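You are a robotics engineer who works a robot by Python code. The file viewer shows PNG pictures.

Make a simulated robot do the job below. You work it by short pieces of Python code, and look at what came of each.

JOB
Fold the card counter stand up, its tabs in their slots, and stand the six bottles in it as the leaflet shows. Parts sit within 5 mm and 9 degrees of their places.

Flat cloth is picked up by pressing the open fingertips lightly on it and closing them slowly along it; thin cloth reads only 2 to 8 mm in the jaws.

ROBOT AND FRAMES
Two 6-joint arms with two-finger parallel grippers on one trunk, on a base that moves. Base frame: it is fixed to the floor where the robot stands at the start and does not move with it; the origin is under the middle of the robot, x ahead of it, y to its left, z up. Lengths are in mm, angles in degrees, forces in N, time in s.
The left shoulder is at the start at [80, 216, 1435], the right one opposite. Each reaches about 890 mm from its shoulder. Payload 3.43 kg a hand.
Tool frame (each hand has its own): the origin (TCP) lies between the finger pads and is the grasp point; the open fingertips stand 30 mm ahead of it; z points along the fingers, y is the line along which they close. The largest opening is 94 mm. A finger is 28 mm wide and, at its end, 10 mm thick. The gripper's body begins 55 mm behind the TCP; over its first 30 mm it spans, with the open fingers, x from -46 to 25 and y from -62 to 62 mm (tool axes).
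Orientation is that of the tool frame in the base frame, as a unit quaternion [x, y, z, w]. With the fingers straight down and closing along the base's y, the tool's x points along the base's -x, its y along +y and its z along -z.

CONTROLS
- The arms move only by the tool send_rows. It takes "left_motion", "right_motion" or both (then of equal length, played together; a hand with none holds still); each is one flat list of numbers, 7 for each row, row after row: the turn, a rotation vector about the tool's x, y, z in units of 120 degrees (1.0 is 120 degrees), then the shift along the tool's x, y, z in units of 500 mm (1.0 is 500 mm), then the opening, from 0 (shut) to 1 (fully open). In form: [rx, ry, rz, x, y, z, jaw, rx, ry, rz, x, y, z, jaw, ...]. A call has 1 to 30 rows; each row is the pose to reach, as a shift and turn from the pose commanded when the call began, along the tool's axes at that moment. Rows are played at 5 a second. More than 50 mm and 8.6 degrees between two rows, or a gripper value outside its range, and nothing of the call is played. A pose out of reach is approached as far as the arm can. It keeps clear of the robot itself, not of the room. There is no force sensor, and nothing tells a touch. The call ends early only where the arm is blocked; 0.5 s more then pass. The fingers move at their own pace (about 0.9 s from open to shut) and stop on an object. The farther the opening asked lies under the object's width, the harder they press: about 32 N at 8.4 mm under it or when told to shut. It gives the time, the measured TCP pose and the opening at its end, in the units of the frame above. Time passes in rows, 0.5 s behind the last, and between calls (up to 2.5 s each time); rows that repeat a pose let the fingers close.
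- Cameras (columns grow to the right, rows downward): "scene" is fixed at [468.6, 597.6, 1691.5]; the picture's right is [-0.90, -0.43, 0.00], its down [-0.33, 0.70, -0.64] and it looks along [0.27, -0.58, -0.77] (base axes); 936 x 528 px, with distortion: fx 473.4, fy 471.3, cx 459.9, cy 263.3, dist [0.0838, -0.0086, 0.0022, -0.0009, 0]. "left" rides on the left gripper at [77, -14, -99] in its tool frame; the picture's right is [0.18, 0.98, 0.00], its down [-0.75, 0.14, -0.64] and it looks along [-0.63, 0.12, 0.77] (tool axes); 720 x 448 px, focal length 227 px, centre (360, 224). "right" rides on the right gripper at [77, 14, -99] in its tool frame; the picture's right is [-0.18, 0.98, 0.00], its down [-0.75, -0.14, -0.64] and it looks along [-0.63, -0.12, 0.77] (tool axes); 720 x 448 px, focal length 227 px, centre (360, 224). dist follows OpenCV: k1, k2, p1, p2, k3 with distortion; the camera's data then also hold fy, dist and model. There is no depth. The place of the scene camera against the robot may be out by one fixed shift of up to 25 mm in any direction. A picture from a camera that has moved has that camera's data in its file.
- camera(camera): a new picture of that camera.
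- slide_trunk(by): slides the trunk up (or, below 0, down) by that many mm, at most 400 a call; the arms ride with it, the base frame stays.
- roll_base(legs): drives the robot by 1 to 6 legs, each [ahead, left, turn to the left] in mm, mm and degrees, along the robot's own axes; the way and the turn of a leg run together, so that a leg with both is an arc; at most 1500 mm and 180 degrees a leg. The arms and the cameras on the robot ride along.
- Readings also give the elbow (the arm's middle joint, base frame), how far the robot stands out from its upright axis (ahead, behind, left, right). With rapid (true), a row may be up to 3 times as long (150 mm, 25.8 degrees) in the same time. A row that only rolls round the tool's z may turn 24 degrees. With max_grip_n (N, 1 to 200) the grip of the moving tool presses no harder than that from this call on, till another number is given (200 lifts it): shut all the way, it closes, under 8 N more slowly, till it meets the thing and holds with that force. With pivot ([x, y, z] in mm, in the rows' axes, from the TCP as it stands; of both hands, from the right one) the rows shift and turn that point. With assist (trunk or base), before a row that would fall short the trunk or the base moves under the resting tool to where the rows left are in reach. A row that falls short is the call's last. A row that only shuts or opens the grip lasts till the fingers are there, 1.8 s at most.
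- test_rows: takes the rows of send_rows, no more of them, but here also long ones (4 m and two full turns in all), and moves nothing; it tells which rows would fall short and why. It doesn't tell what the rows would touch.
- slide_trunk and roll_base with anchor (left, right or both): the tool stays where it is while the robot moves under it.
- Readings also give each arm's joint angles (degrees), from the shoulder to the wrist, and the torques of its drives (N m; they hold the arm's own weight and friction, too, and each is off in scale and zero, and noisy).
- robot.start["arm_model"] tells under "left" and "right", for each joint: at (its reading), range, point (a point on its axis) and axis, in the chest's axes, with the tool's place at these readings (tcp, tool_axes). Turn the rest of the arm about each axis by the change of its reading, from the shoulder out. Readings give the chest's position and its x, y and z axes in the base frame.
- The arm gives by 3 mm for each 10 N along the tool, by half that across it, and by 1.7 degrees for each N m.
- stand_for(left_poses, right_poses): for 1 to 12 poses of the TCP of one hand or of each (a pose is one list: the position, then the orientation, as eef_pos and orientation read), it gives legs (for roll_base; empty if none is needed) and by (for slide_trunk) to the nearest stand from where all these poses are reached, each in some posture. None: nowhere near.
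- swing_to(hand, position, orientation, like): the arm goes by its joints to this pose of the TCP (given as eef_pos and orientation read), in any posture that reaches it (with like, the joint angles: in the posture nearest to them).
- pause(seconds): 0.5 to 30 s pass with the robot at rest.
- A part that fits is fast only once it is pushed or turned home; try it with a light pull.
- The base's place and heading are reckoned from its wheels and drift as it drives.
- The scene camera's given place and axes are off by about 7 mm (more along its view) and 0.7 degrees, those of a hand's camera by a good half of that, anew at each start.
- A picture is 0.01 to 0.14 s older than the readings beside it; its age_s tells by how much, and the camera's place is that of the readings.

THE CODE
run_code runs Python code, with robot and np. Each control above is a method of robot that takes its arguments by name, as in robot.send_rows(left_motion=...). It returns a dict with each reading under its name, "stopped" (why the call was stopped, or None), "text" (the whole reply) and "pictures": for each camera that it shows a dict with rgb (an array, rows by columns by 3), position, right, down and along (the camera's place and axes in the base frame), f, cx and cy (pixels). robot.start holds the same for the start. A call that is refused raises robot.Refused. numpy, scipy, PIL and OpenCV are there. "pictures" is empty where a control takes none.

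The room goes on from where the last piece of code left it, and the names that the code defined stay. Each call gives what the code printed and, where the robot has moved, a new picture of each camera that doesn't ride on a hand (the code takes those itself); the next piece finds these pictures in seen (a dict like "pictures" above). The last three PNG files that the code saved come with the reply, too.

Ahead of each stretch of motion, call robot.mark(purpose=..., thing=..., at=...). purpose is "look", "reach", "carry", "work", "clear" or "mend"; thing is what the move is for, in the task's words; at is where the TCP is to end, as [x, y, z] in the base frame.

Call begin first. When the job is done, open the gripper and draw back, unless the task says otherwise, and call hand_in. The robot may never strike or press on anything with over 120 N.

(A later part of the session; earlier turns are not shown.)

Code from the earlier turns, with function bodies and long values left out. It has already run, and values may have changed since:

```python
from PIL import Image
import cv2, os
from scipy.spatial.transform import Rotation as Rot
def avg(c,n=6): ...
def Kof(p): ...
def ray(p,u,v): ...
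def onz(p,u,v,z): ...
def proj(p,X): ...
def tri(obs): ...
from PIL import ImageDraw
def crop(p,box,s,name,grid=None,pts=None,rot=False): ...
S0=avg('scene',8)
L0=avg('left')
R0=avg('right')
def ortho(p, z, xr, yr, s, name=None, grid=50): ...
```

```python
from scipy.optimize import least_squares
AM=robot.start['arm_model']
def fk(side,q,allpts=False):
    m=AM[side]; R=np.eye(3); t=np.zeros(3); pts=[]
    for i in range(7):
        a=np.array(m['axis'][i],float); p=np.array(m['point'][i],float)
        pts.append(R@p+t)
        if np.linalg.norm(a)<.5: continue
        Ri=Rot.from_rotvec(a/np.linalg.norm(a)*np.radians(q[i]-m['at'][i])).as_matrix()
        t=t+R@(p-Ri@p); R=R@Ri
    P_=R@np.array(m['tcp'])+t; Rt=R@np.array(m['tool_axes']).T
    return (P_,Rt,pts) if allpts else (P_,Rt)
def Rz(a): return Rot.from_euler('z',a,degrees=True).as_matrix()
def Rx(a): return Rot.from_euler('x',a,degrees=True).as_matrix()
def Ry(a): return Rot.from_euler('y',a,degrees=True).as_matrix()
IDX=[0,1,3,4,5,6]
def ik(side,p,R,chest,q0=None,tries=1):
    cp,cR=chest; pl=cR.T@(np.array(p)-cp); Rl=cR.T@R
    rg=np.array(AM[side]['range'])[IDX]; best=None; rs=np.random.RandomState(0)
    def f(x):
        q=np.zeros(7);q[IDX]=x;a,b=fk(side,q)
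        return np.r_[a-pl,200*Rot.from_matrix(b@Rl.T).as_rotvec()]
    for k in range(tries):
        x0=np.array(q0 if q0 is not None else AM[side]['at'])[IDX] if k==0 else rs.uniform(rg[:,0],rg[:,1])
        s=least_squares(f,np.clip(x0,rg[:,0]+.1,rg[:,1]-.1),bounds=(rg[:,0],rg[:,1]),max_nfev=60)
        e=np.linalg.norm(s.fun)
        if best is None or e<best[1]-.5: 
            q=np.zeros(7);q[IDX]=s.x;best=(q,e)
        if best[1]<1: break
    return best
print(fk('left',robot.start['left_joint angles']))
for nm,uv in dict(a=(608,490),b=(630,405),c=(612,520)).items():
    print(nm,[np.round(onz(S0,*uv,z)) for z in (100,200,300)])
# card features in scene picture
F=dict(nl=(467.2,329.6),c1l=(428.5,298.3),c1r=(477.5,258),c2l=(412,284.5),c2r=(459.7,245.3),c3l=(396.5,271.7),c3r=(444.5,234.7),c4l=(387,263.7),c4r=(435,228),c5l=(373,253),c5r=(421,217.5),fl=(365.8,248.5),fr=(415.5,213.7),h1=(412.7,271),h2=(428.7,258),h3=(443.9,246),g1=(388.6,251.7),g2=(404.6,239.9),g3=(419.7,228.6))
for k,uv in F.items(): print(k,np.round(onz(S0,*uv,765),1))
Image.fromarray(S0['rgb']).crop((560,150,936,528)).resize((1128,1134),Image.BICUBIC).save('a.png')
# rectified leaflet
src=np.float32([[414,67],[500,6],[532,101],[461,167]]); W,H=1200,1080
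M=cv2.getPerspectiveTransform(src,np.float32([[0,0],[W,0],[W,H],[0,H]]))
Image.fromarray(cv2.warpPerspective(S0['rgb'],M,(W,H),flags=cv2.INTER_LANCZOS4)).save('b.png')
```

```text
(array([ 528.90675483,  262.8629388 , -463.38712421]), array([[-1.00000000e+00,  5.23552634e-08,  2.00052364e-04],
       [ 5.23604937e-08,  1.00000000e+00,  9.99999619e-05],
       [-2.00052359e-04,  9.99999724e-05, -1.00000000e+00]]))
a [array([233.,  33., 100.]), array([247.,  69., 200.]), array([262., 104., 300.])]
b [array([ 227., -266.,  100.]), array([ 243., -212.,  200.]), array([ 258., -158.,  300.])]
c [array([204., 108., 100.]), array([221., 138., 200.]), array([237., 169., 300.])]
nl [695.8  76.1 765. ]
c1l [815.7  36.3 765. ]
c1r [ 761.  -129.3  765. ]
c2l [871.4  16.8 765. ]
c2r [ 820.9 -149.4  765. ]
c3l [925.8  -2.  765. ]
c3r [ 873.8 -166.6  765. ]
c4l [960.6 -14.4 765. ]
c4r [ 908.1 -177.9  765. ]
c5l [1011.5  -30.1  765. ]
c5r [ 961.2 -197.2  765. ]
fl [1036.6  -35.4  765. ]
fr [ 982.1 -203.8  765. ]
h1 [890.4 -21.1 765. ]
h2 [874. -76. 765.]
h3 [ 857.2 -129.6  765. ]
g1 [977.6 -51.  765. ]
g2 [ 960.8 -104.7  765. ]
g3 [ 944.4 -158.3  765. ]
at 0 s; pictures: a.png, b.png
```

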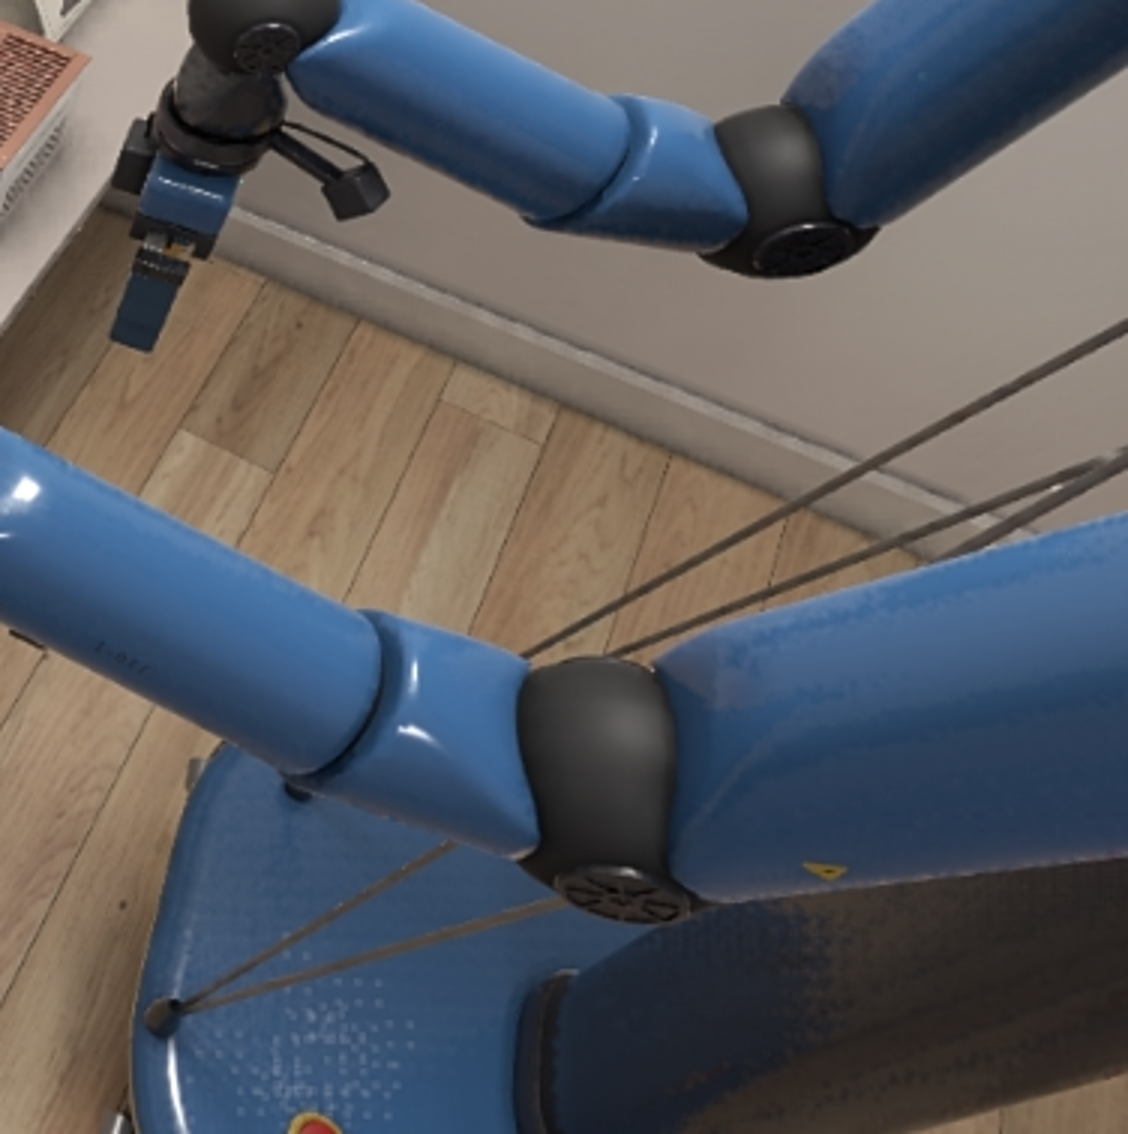

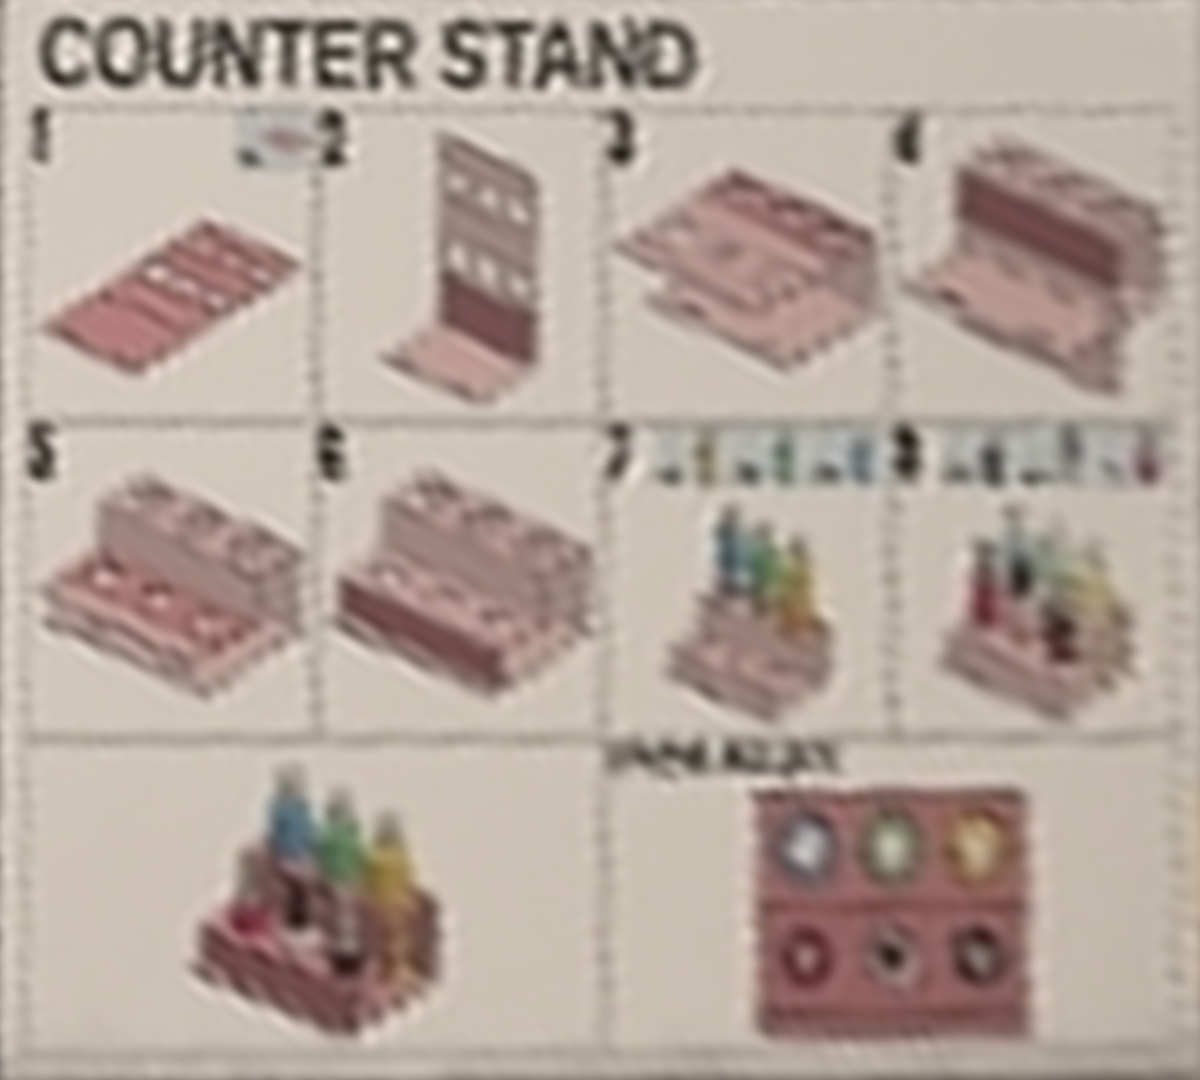

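```python
np.set_printoptions(precision=2,suppress=True,linewidth=160)
def frame(z,y=None,x=None):
    z=np.array(z,float);z/=np.linalg.norm(z)
    if y is not None:
        y=np.array(y,float);y=y-z*(y@z);y/=np.linalg.norm(y);x=np.cross(y,z)
    else:
        x=np.array(x,float);x=x-z*(x@z);x/=np.linalg.norm(x);y=np.cross(z,x)
    return np.stack([x,y,z],1)
for H in (1435,1350):
    ch=(np.array([0,0,H]),np.eye(3))
    print('H',H)
    for D in (440,470):
        print(D,'web',ik('right',[D+88,-28,793],frame([0,0,-1],y=[0,1,0]),ch))
    for x in (380,450):
      for z in (1000,1100):
        for ang in (0,90,180,270):
            xv=[np.cos(np.radians(ang)),0,np.sin(np.radians(ang))]
            q,e=ik('left',[x,100,z],frame([0,-1,0],x=xv),ch,q0=[10,0,0,100,-90,-90,0],tries=5)
            print(x,z,ang,np.round(q),round(e,1))
```

```text
H 1435
440 web (array([-22.73,  26.2 ,   0.  ,  46.75,   0.  , -72.96,  22.72]), np.float64(3.2288361858513413e-13))
470 web (array([-21.43,  34.9 ,   0.  ,  31.44,   0.  , -66.36,  21.43]), np.float64(4.1610104293027665e-13))
380 1000 0 [ 17.  -6.   0.  89. -92. 106.  -6.] 0.0
380 1000 90 [  17.   -6.    0.   89.   88. -106.   84.] 0.0
380 1000 180 [  17.   -6.    0.   89.   88. -106.   -6.] 0.0
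380 1000 270 [  17.   -6.    0.   89.   88. -106.  -96.] 0.0
380 1100 0 [ 17.  -7.   0. 108. -86. 106.  12.] 0.0
380 1100 90 [  17.   -7.    0.  108.   94. -106.  102.] 0.0
380 1100 180 [  17.   -7.    0.  108.  -86.  106. -168.] 0.0
380 1100 270 [  17.   -7.    0.  108.   94. -106.  -78.] 0.0
450 1000 0 [ 14.   5.   0.  77. -92. 103.  -8.] 0.0
450 1000 90 [  14.    5.    0.   77.   88. -103.   82.] 0.0
450 1000 180 [  14.    5.    0.   77.   88. -103.   -8.] 0.0
450 1000 270 [  14.    5.    0.   77.   88. -103.  -98.] 0.0
450 1100 0 [ 14.   4.   0.  97. -87. 103.  11.] 0.0
450 1100 90 [  14.    4.    0.   97.   93. -103.  101.] 0.0
450 1100 180 [  14.    4.    0.   97.  -87.  103. -169.] 0.0
450 1100 270 [  14.    4.    0.   97.   93. -103.  -79.] 0.0
H 1350
440 web (array([-22.73,  21.55,   0.  ,  69.92,   0.01, -91.49,  22.72]), np.float64(3.446056202952846e-13))
470 web (array([-21.43,  26.98,   0.  ,  61.37,   0.01, -88.36,  21.43]), np.float64(1.208403757658102e-13))
380 1000 0 [ 17.  -7.   0. 106. -87. 106.  10.] 0.0
380 1000 90 [  17.   -7.    0.  106.   93. -106.  100.] 0.0
380 1000 180 [  17.   -7.    0.  106.  -87.  106. -170.] 0.0
380 1000 270 [  17.   -7.    0.  106.   93. -106.  -80.] 0.0
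380 1100 0 [ 17.  -4.   0. 121. -82. 105.  28.] 0.0
380 1100 90 [  17.   -4.    0.  121.   98. -105.  119.] 0.0
380 1100 180 [  17.   -4.    0.  121.  -82.  105. -152.] 0.0
380 1100 270 [  17.   -4.    0.  121.   98. -105.  -61.] 0.0
450 1000 0 [ 14.   4.   0.  94. -88. 103.   8.] 0.0
450 1000 90 [  14.    4.    0.   94.   92. -103.   98.] 0.0
450 1000 180 [  14.    4.    0.   94.  -88.  103. -172.] 0.0
450 1000 270 [  14.    4.    0.   94.   92. -103.  -82.] 0.0
450 1100 0 [ 14.   7.   0. 109. -84. 102.  27.] 0.0
450 1100 90 [  14.    7.    0.  109.   96. -102.  117.] 0.0
450 1100 180 [  14.    7.    0.  109.  -84.  102. -153.] 0.0
450 1100 270 [  14.    7.    0.  109.   96. -102.  -63.] 0.0
at 0 s; pictures: none, as the robot has not moved
```

```python
robot.mark(purpose='reach',thing='card counter stand',at=[738,-125,970])
r=robot.roll_base(legs=[[322,167,-17.8]])
print(r['text'])
L1=avg('left');R1=avg('right');S1=avg('scene')
Image.fromarray(L1['rgb']).resize((1440,896),Image.BICUBIC).rotate(180).save('a.png')
Image.fromarray(R1['rgb']).resize((1440,896),Image.BICUBIC).rotate(180).save('b.png')
```

```text
clock: 3.3
left_eef_pos: [923.1, 211.9, 971.0]
left_orientation: [0.149, 0.989, 0.0, -0.001]
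left_gripper_width: 94.0
left_joint angles: [6.0, 17.0, 0.0, 93.6, 0.0, -110.6, -6.1]
left_joint torques: [-0.42, 13.77, 0.04, 7.12, 0.08, -0.13, 0.06]
left_elbow: [612.9, 271.6, 1098.1]
right_eef_pos: [737.0, -119.2, 969.8]
right_orientation: [0.148, 0.989, -0.001, -0.001]
right_gripper_width: 93.6
right_joint angles: [-16.3, 6.7, 0.0, 107.6, 0.0, -114.3, 16.4]
right_joint torques: [-0.46, 11.93, -0.89, 6.62, 0.01, 0.13, 0.11]
right_elbow: [427.4, -112.6, 1080.9]
trunk travel left (down, up): [-766.0, 74.0]
robot x, y, heading: [340.3, 117.6, -17.3]
stands out: [577.0, 392.0, 348.0, 378.0]
chest position: [341.2, 117.0, 1435.2]
chest axes: [[0.9559, -0.2936, -0.0018], [0.2936, 0.9559, -0.0008], [0.002, 0.0002, 1.0]]
at 3 s; pictures: scene, a.png, b.png
```

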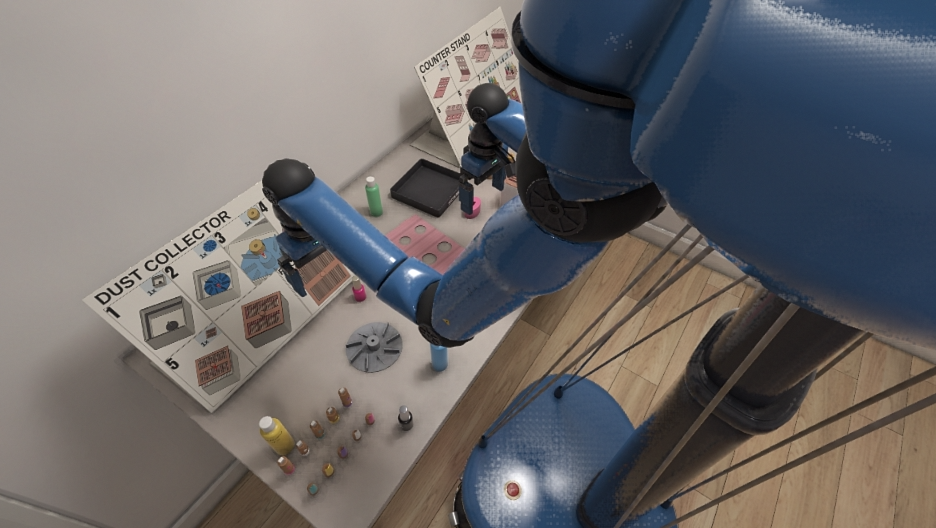

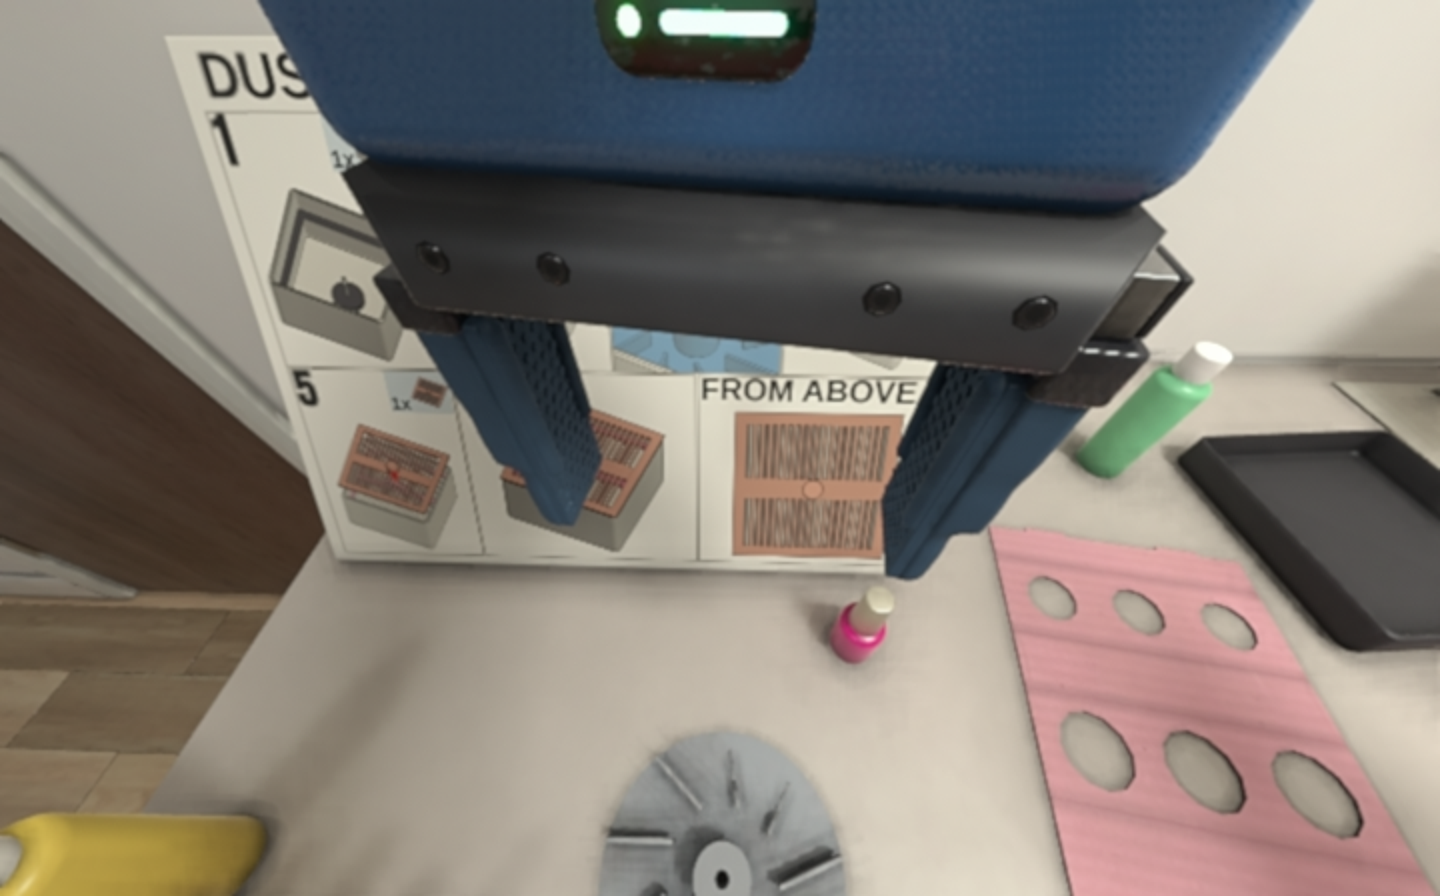

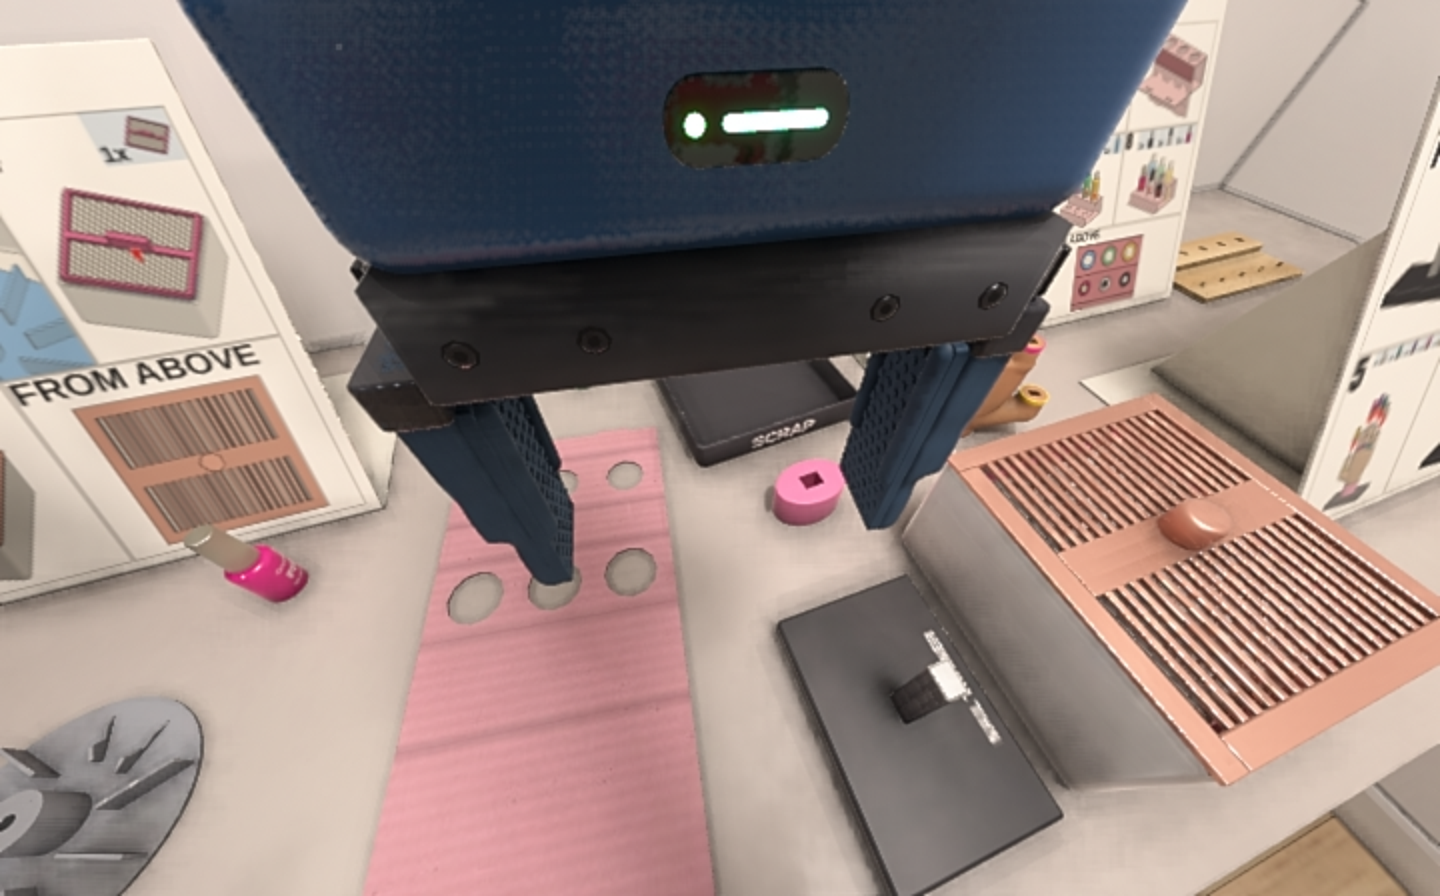

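```python
def pinkmask(rgb):
    a=rgb.astype(float); return (a[...,0]-a[...,1])/(a[...,0]+a[...,1]+1)
def holes(p,z,guess,rad=24,show=None):
    out=[]
    for g in guess:
        im=np.array(ortho(p,z,(g[0]-30,g[0]+30),(g[1]-30,g[1]+30),4,grid=0))
        m=cv2.GaussianBlur(pinkmask(im),(0,0),1.5)
        inner=np.median(m[105:135,105:135]); outer=np.percentile(m,70)
        n,lab=cv2.connectedComponents((m<(inner+outer)/2).astype(np.uint8))
        b=lab==lab[120,120]; ys,xs=np.nonzero(b)
        out.append([g[0]+30-ys.mean()/4,g[1]+30-xs.mean()/4,2*np.sqrt(b.sum()/np.pi)/4])
    return np.array(out)
ortho(L1,764,(700,1060),(-220,140),3,'a.png',20)
ortho(R1,764,(700,1060),(-220,140),3,'b.png',20)
obsL=[(1097,751),(1204,772),(1317,794),(1052,598),(1138,612),(1228,627)]
obsR=[(475,598),(553,585),(630,571),None,None,(624,475)]
for a,b in zip(obsL,obsR):
    a=((1440-a[0])/2-.5,(896-a[1])/2-.5)
    if b is None: print(onz(L1,*a,764));continue
    b=((1440-b[0])/2-.5,(896-b[1])/2-.5)
    print(tri([(L1,*a),(R1,*b)]),onz(L1,*a,764),onz(R1,*b,764))
```

```text
(array([851.44,   9.55, 764.81]), [array([ 0.3, -1.8]), array([-0.3,  1.4])]) [852.96   7.69 764.  ] [850.06  10.45 764.  ]
(array([835.55, -40.6 , 766.23]), [array([ 0.2, -2.4]), array([-0.3,  1.8])]) [837.37 -44.41 764.  ] [834.38 -39.33 764.  ]
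(array([820.15, -91.74, 766.81]), [array([ 0.2, -2.5]), array([-0.2,  1.8])]) [821.78 -96.79 764.  ] [819.13 -90.7  764.  ]
[938.29 -17.9  764.  ]
[922.73 -69.72 764.  ]
(array([ 904.31, -117.57,  764.81]), [array([ 0.7, -2.2]), array([-0.1,  1.8])]) [ 906.9  -121.59  764.  ] [ 901.54 -116.31  764.  ]
at 3 s; pictures: a.png, b.png
```

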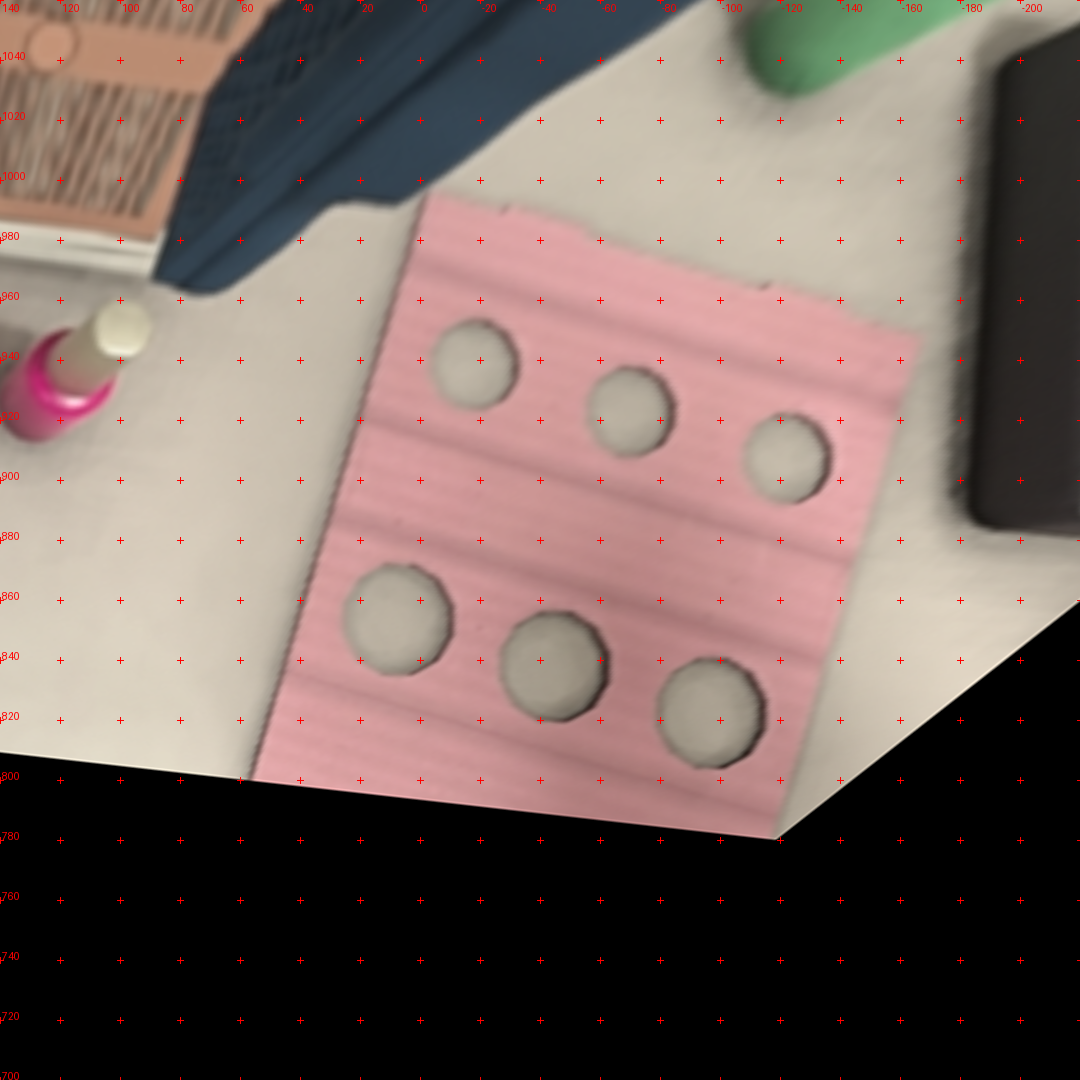

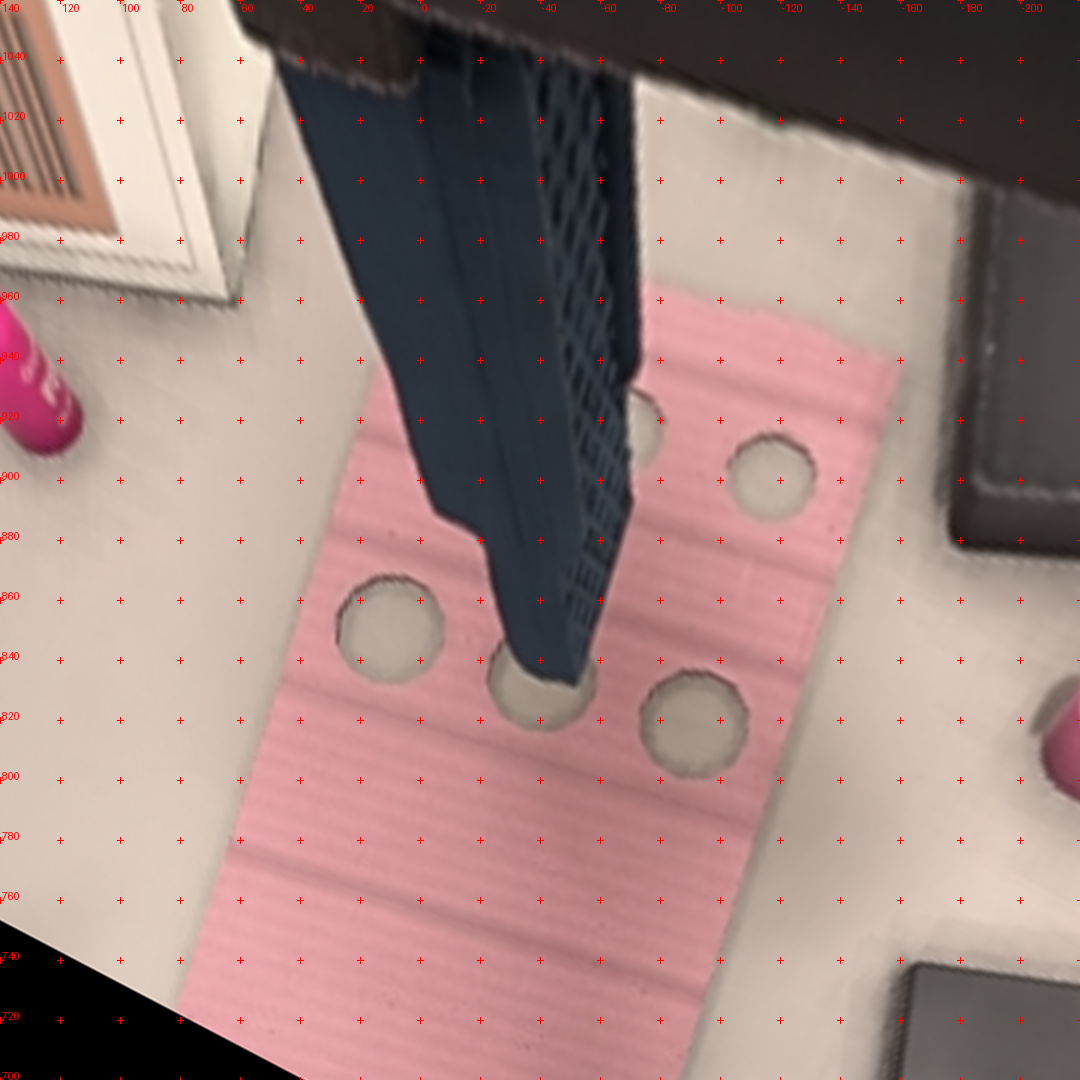

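```python
from scipy.spatial.transform import Slerp
from scipy.ndimage import gaussian_filter1d
CMD={}; LAST={}
def meas(r,s): return np.array(r[s+'_eef_pos'],float),Rot.from_quat(r[s+'_orientation']).as_matrix()
def sync(r,sides=('left','right')):
    for s in sides:
        p,R=meas(r,s); CMD[s]=[p,R,CMD[s][2] if s in CMD else 94.]
    LAST.update(r)
def chest(): return np.array(LAST['chest position'],float),np.array(LAST['chest axes'],float).T
def ang(R1,R2): return np.degrees(Rot.from_matrix(R1.T@R2).magnitude())
def interp(a,b,t):
    rv=Rot.from_matrix(a[1].T@b[1]).as_rotvec()
    return [a[0]+(b[0]-a[0])*t,a[1]@Rot.from_rotvec(rv*t).as_matrix(),a[2]+(b[2]-a[2])*t]
def ease(n,a=0.25):
    t=np.linspace(0,1,400); v=np.clip(np.minimum(t,1-t)/a,0.12,1); s=np.r_[0,np.cumsum((v[1:]+v[:-1])/2)]; s/=s[-1]
    return np.interp(np.arange(1,n+1)/n,t,s),np.max(np.diff(s))*399
def path(start,wps,v=40,w=7,n=None,blend=0.35):
    # wps: list of [p,R,jaw,(v)]; v mm per row, w deg per row; corners are rounded
    pts=[start]+[[np.array(q[0],float),q[1],q[2]] for q in wps]
    L=[max(np.linalg.norm(b[0]-a[0])/(q[3] if len(q)>3 else v),ang(a[1],b[1])/w,1e-3) for a,b,q in zip(pts,pts[1:],wps)]
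    C=np.r_[0,np.cumsum(L)]
    def at(s):
        i=min(np.searchsorted(C,s,side='right')-1,len(L)-1); return interp(pts[i],pts[i+1],(s-C[i])/L[i])
    def atb(s):
        for i in range(1,len(L)):
            h=min(blend*min(L[i-1],L[i]),2.0)
            if abs(s-C[i])<h:
                t=(s-C[i]+h)/(2*h); return interp(interp(at(C[i]-h),pts[i],t),interp(pts[i],at(C[i]+h),t),t)
        return at(s)
    a=min(0.3,1.5/max(C[-1],1))
    pk=ease(10,a)[1]; N=max(int(np.ceil(C[-1]*pk)),1)
    if n is not None: N=max(N,n)
    return [atb(t*C[-1]) for t in ease(N,a)[0]]
def rel(s,rows):
    p0,R0,_=CMD[s]; out=[]
    for p,R,j in rows:
        out+=list(np.degrees(Rot.from_matrix(R0.T@R).as_rotvec())/120)+list(R0.T@(p-p0)/500)+[float(np.clip(j/94,0,1))]
    return [float(x) for x in out]
def check(s,rows,step=1):
    q=LAST[s+'_joint angles']; out=[]; ch=chest(); worst=0; jump=0
    for p,R,_ in rows[step-1::step]:
        q2,e=ik(s,p,R,ch,q0=q); jump=max(jump,np.abs(q2-np.array(q)).max()); q=q2; out.append(q); worst=max(worst,e)
    out=np.array(out); print(s,'n',len(rows),'err %.1f jump %.0f'%(worst,jump),'min',out.min(0).round(),'max',out.max(0).round(),'end',out[-1].round())
    return worst
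def play(left=None,right=None,gain=0.0,**kw):
    rows={s:list(x) for s,x in (('left',left),('right',right)) if x}
    n=max(len(x) for x in rows.values())
    for s in rows: rows[s]+=[rows[s][-1]]*(n-len(rows[s]))
    k=int(np.ceil(n/30)); cuts=np.linspace(0,n,k+1).round().astype(int)
    for i,j in zip(cuts,cuts[1:]):
        r=robot.send_rows(**{s+'_motion':rel(s,x[i:j]) for s,x in rows.items()},**kw)
        LAST.update(r)
        for s,x in rows.items(): CMD[s]=[x[j-1][0].copy(),x[j-1][1].copy(),x[j-1][2]]
        if r['stopped']:
            print('STOPPED',r['stopped']); print(r['text']); sync(r,rows.keys()); break
    for s in rows:
        p,R=meas(r,s); d=Rot.from_matrix(R@CMD[s][1].T).as_rotvec()
        print(s,'t',r['clock'],p,'dp',p-CMD[s][0],'dr',np.degrees(d),'jaw',r[s+'_gripper_width'],'q',r[s+'_joint angles'],'tau',r[s+'_joint torques'])
        if gain: CMD[s][0]=CMD[s][0]+gain*(p-CMD[s][0]); CMD[s][1]=Rot.from_rotvec(d*gain).as_matrix()@CMD[s][1]
    return r
def hold(s,jaw,n=1): return [[CMD[s][0],CMD[s][1],jaw]]*n
def show(p,name,rot=True,s=2):
    im=Image.fromarray(p['rgb']); im=im.resize((im.width*s,im.height*s),Image.BICUBIC)
    (im.rotate(180) if rot else im).save(name)
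sync(r)
HD=-17.2; U=Rz(HD)[:,0]; V=Rz(HD)[:,1]; Z=np.array([0,0,1.])
Rdown=frame(-Z,y=V)
web=np.array([827.3,-66,765.])
rows=path(CMD['right'],[[web+Z*65,Rdown,44]])
check('right',rows)
robot.mark(purpose='reach',thing='card counter stand',at=list(web+Z*29))
r=play(right=rows,gain=0.5)
R2=avg('right',3);L2=avg('left',3)
show(R2,'a.png');crop(L2,(0,0,240,200),5,'b.png',10,rot=True)
```

```text
right n 7 err 0.0 jump 10 min [ -23.    7.    0.   62.   -0. -113.   16.] max [-17.  21.   0. 106.   0. -83.  23.] end [-23.  21.   0.  62.   0. -83.  23.]
right t 5.6 [826.3 -66.  830.3] dp [-1.   0.   0.3] dr [0.36 0.06 0.06] jaw 49.5 q [-22.7, 21.1, 0.0, 62.1, 0.3, -83.2, 22.7] tau [-0.29, 16.3, -1.17, 6.91, 0.0, 0.22, 0.04]
at 6 s; pictures: scene, a.png, b.png
```

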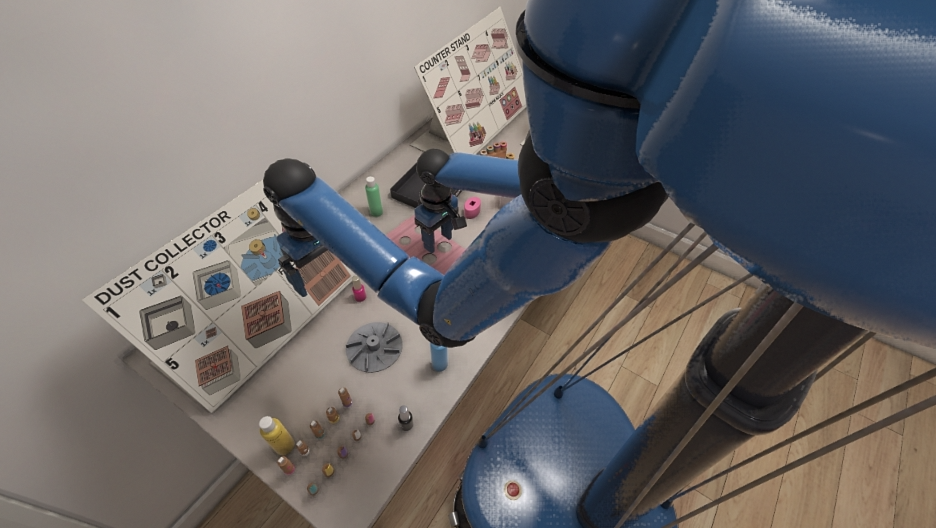

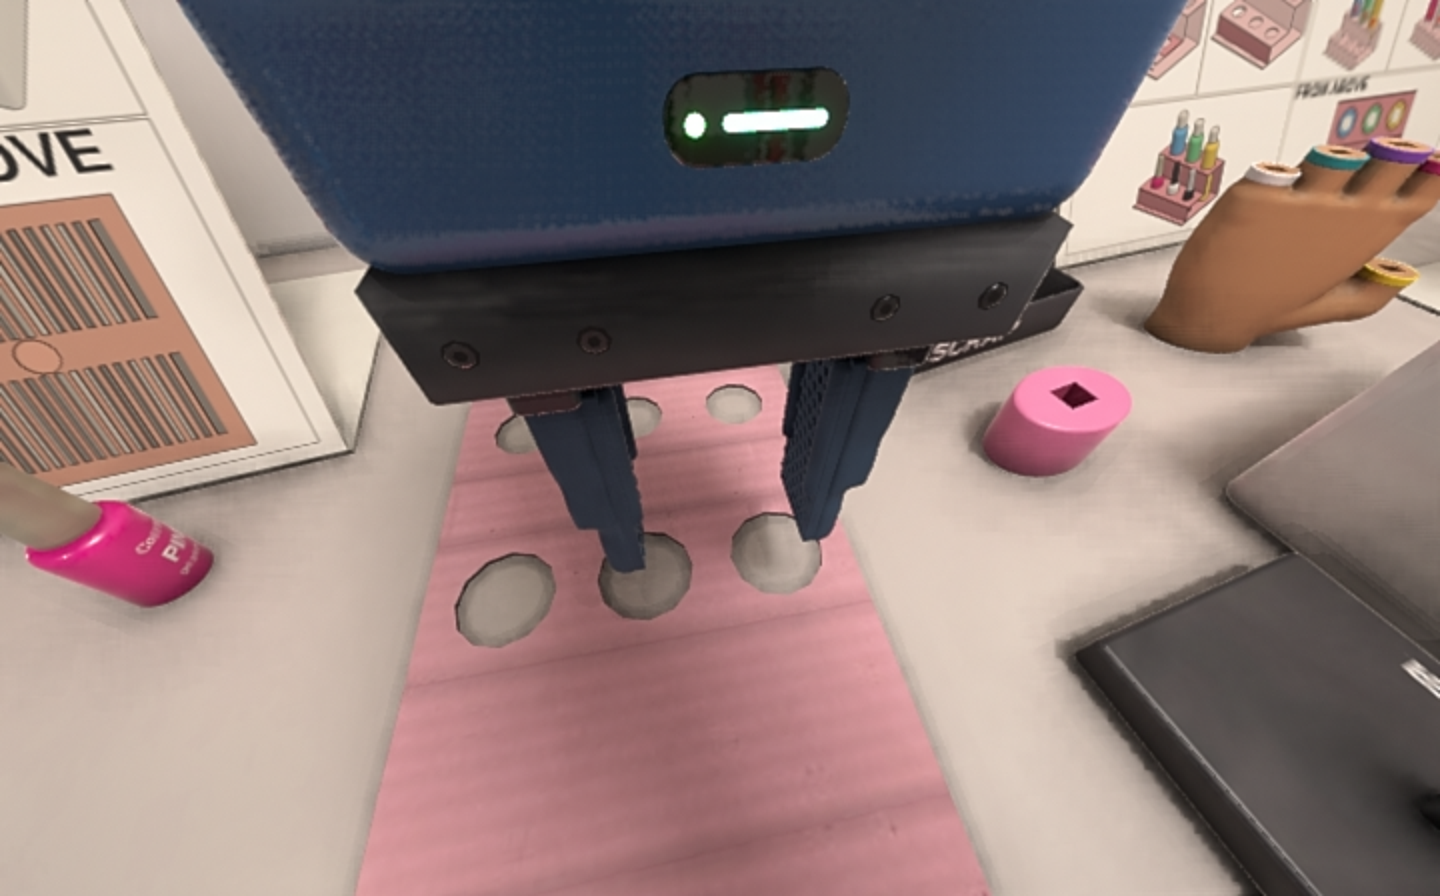

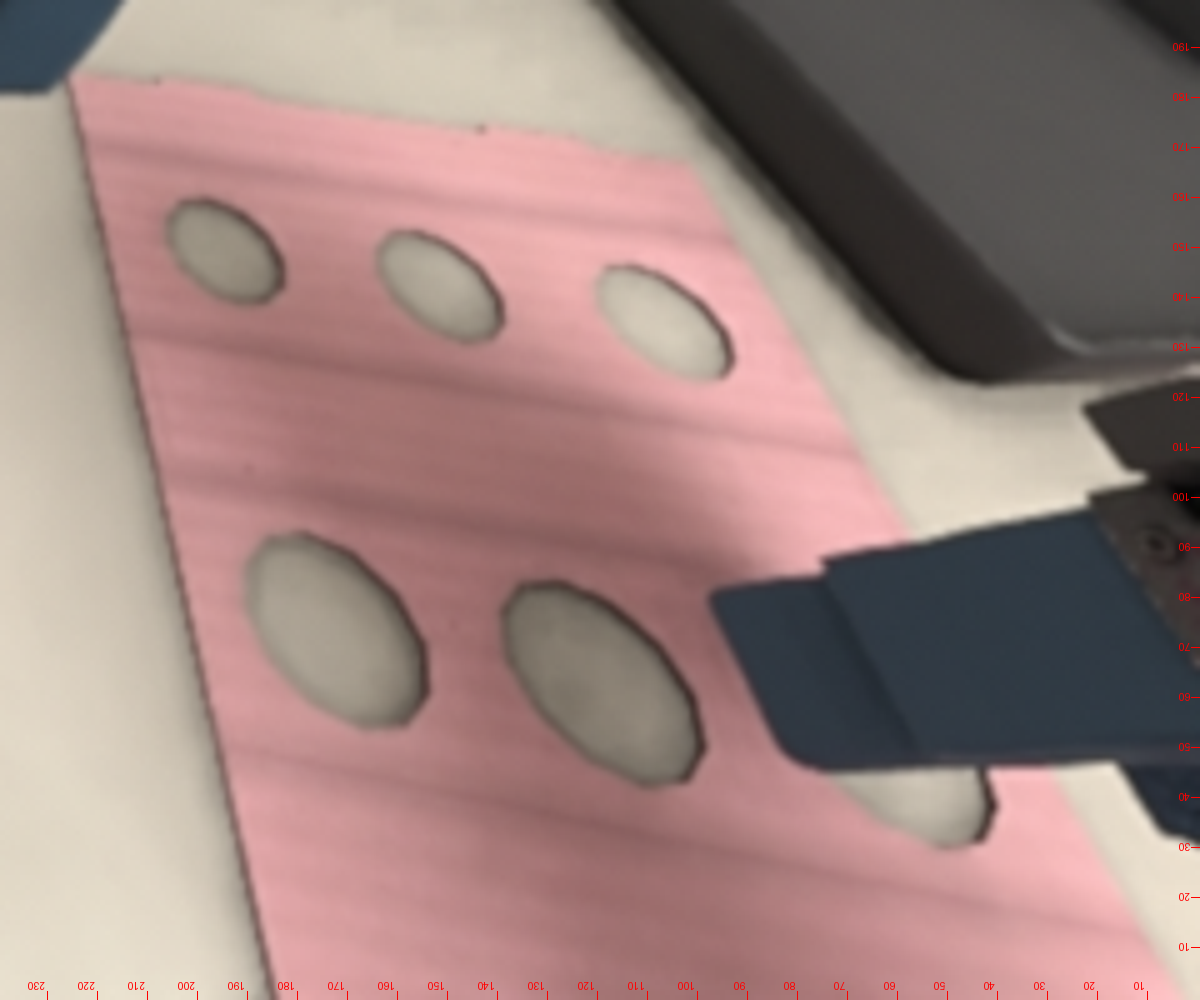

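```python
r=robot.camera(camera='right'); print({k:v for k,v in r.items() if k not in('pictures','text')})
def toolcam(p,P_,R_):
    q=dict(p); q['position']=R_.T@(np.array(p['position'])-P_)
    for k in('right','down','along'): q[k]=R_.T@np.array(p[k])
    return q
NOM={'left':dict(position=np.array([77,-14,-99.])),'right':dict(position=np.array([77,14,-99.]))}
Pm,Rm=meas(r,'right'); t2=toolcam(R2,Pm,Rm); print({k:v for k,v in t2.items() if k!='rgb'})
def tips(w): return [[x,y*(w/2+d),30] for x in(14,-14) for y in (1,-1) for d in (0,10)]
w=r['right_gripper_width']
crop(R2,(295,150,425,225),10,'a.png',5,pts=proj(t2,tips(w)))
t1=dict(t2);t1['rgb']=R1['rgb']
crop(t1,(260,145,470,230),7,'b.png',5,pts=proj(t1,tips(93.6)))
g=[(851,10),(835,-41),(820,-92),(936,-16),(920,-67),(904,-118)]
print(holes(R1,765,g));print(holes(R2,765,g));print(holes(L1,765,g))
ortho(R2,765,(740,960),(-160,80),5,'c.png',10)
```

```text
{'stopped': None, 'taken': ''}
Traceback (most recent call last):
  File "code10", line 8, in <module>
    Pm,Rm=meas(r,'right'); t2=toolcam(R2,Pm,Rm); print({k:v for k,v in t2.items() if k!='rgb'})
          ~~~~^^^^^^^^^^^
  File "code9", line 5, in meas
    def meas(r,s): return np.array(r[s+'_eef_pos'],float),Rot.from_quat(r[s+'_orientation']).as_matrix()
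                                   ~^^^^^^^^^^^^^^
KeyError: 'right_eef_pos'
at 6 s; pictures: none, as the robot has not moved
```

```python
print(robot.test_rows(right_motion=[0,0,0,0,0,0,44/94]))
def nomcam(s):
    az=np.radians(10.55)*(1 if s=='right' else -1); t=np.radians(40)
    rt=np.array([-np.sin(az),np.cos(az),0]); al=np.array([-np.sin(t)*np.cos(az),-np.sin(t)*np.sin(az),np.cos(t)])
    return np.array([77,14.3 if s=='right' else -14.3,-99.]),np.stack([rt,np.cross(al,rt),al],1)
def toolpose(p,s):
    c,C=nomcam(s); Rw=np.stack([p['right'],p['down'],p['along']],1); u_,_,vt=np.linalg.svd(Rw); R=u_@vt@C.T
    return np.array(p['position'])-R@c,R
print(toolpose(R0,'right'),toolpose(L0,'left'),toolpose(R1,'right')[0],toolpose(R2,'right')[0])
def intool(p,s):
    c,C=nomcam(s); q=dict(p); q.update(position=c,right=C[:,0],down=C[:,1],along=C[:,2]); return q
def tips(w): return [[x,y*(w/2+d),30] for x in(14,-14) for y in (1,-1) for d in (0,10)]
crop(R2,(295,150,425,225),10,'a.png',5,pts=proj(intool(R2,'right'),tips(44)))
crop(R1,(260,145,470,230),7,'b.png',5,pts=proj(intool(R1,'right'),tips(93.6)))
g=[(851,10),(835,-41),(820,-92),(936,-16),(920,-67),(904,-118)]
print(holes(R1,765,g));print(holes(R2,765,g));print(holes(L1,765,g))
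ortho(R2,765,(740,960),(-160,80),5,'c.png',10)
```

```text
{'stopped': None, 'text': 'every row is in reach', 'every row is in reach': '', 'pictures': {}}
(array([ 447.97, -107.1 ,  970.9 ]), array([[-1., -0., -0.],
       [-0.,  1., -0.],
       [ 0., -0., -1.]])) (array([529.19, 264.29, 972.59]), array([[-1., -0.,  0.],
       [-0.,  1., -0.],
       [-0., -0., -1.]])) [ 735.55 -118.37  970.28] [824.66 -66.79 830.76]
[[ 848.75    9.39   34.79]
 [ 842.93  -41.91   41.79]
 [ 817.38  -91.34   34.58]
 [ 935.47  -10.68   42.13]
 [ 920.06  -54.81   52.05]
 [ 899.09 -116.7    27.47]]
[[ 849.53    9.42   34.3 ]
 [ 839.99  -39.46   39.06]
 [ 820.83  -99.92   44.76]
 [ 924.91  -26.41   39.88]
 [ 917.37  -54.1    46.45]
 [ 899.22 -113.96   27.13]]
[[ 853.53    9.02   35.94]
 [ 837.95  -42.84   35.14]
 [ 822.44  -95.03   35.24]
 [ 937.87  -16.33   28.64]
 [ 922.34  -68.17   28.24]
 [ 906.86 -120.07   28.21]]
at 6 s; pictures: scene, a.png, b.png, c.png
```

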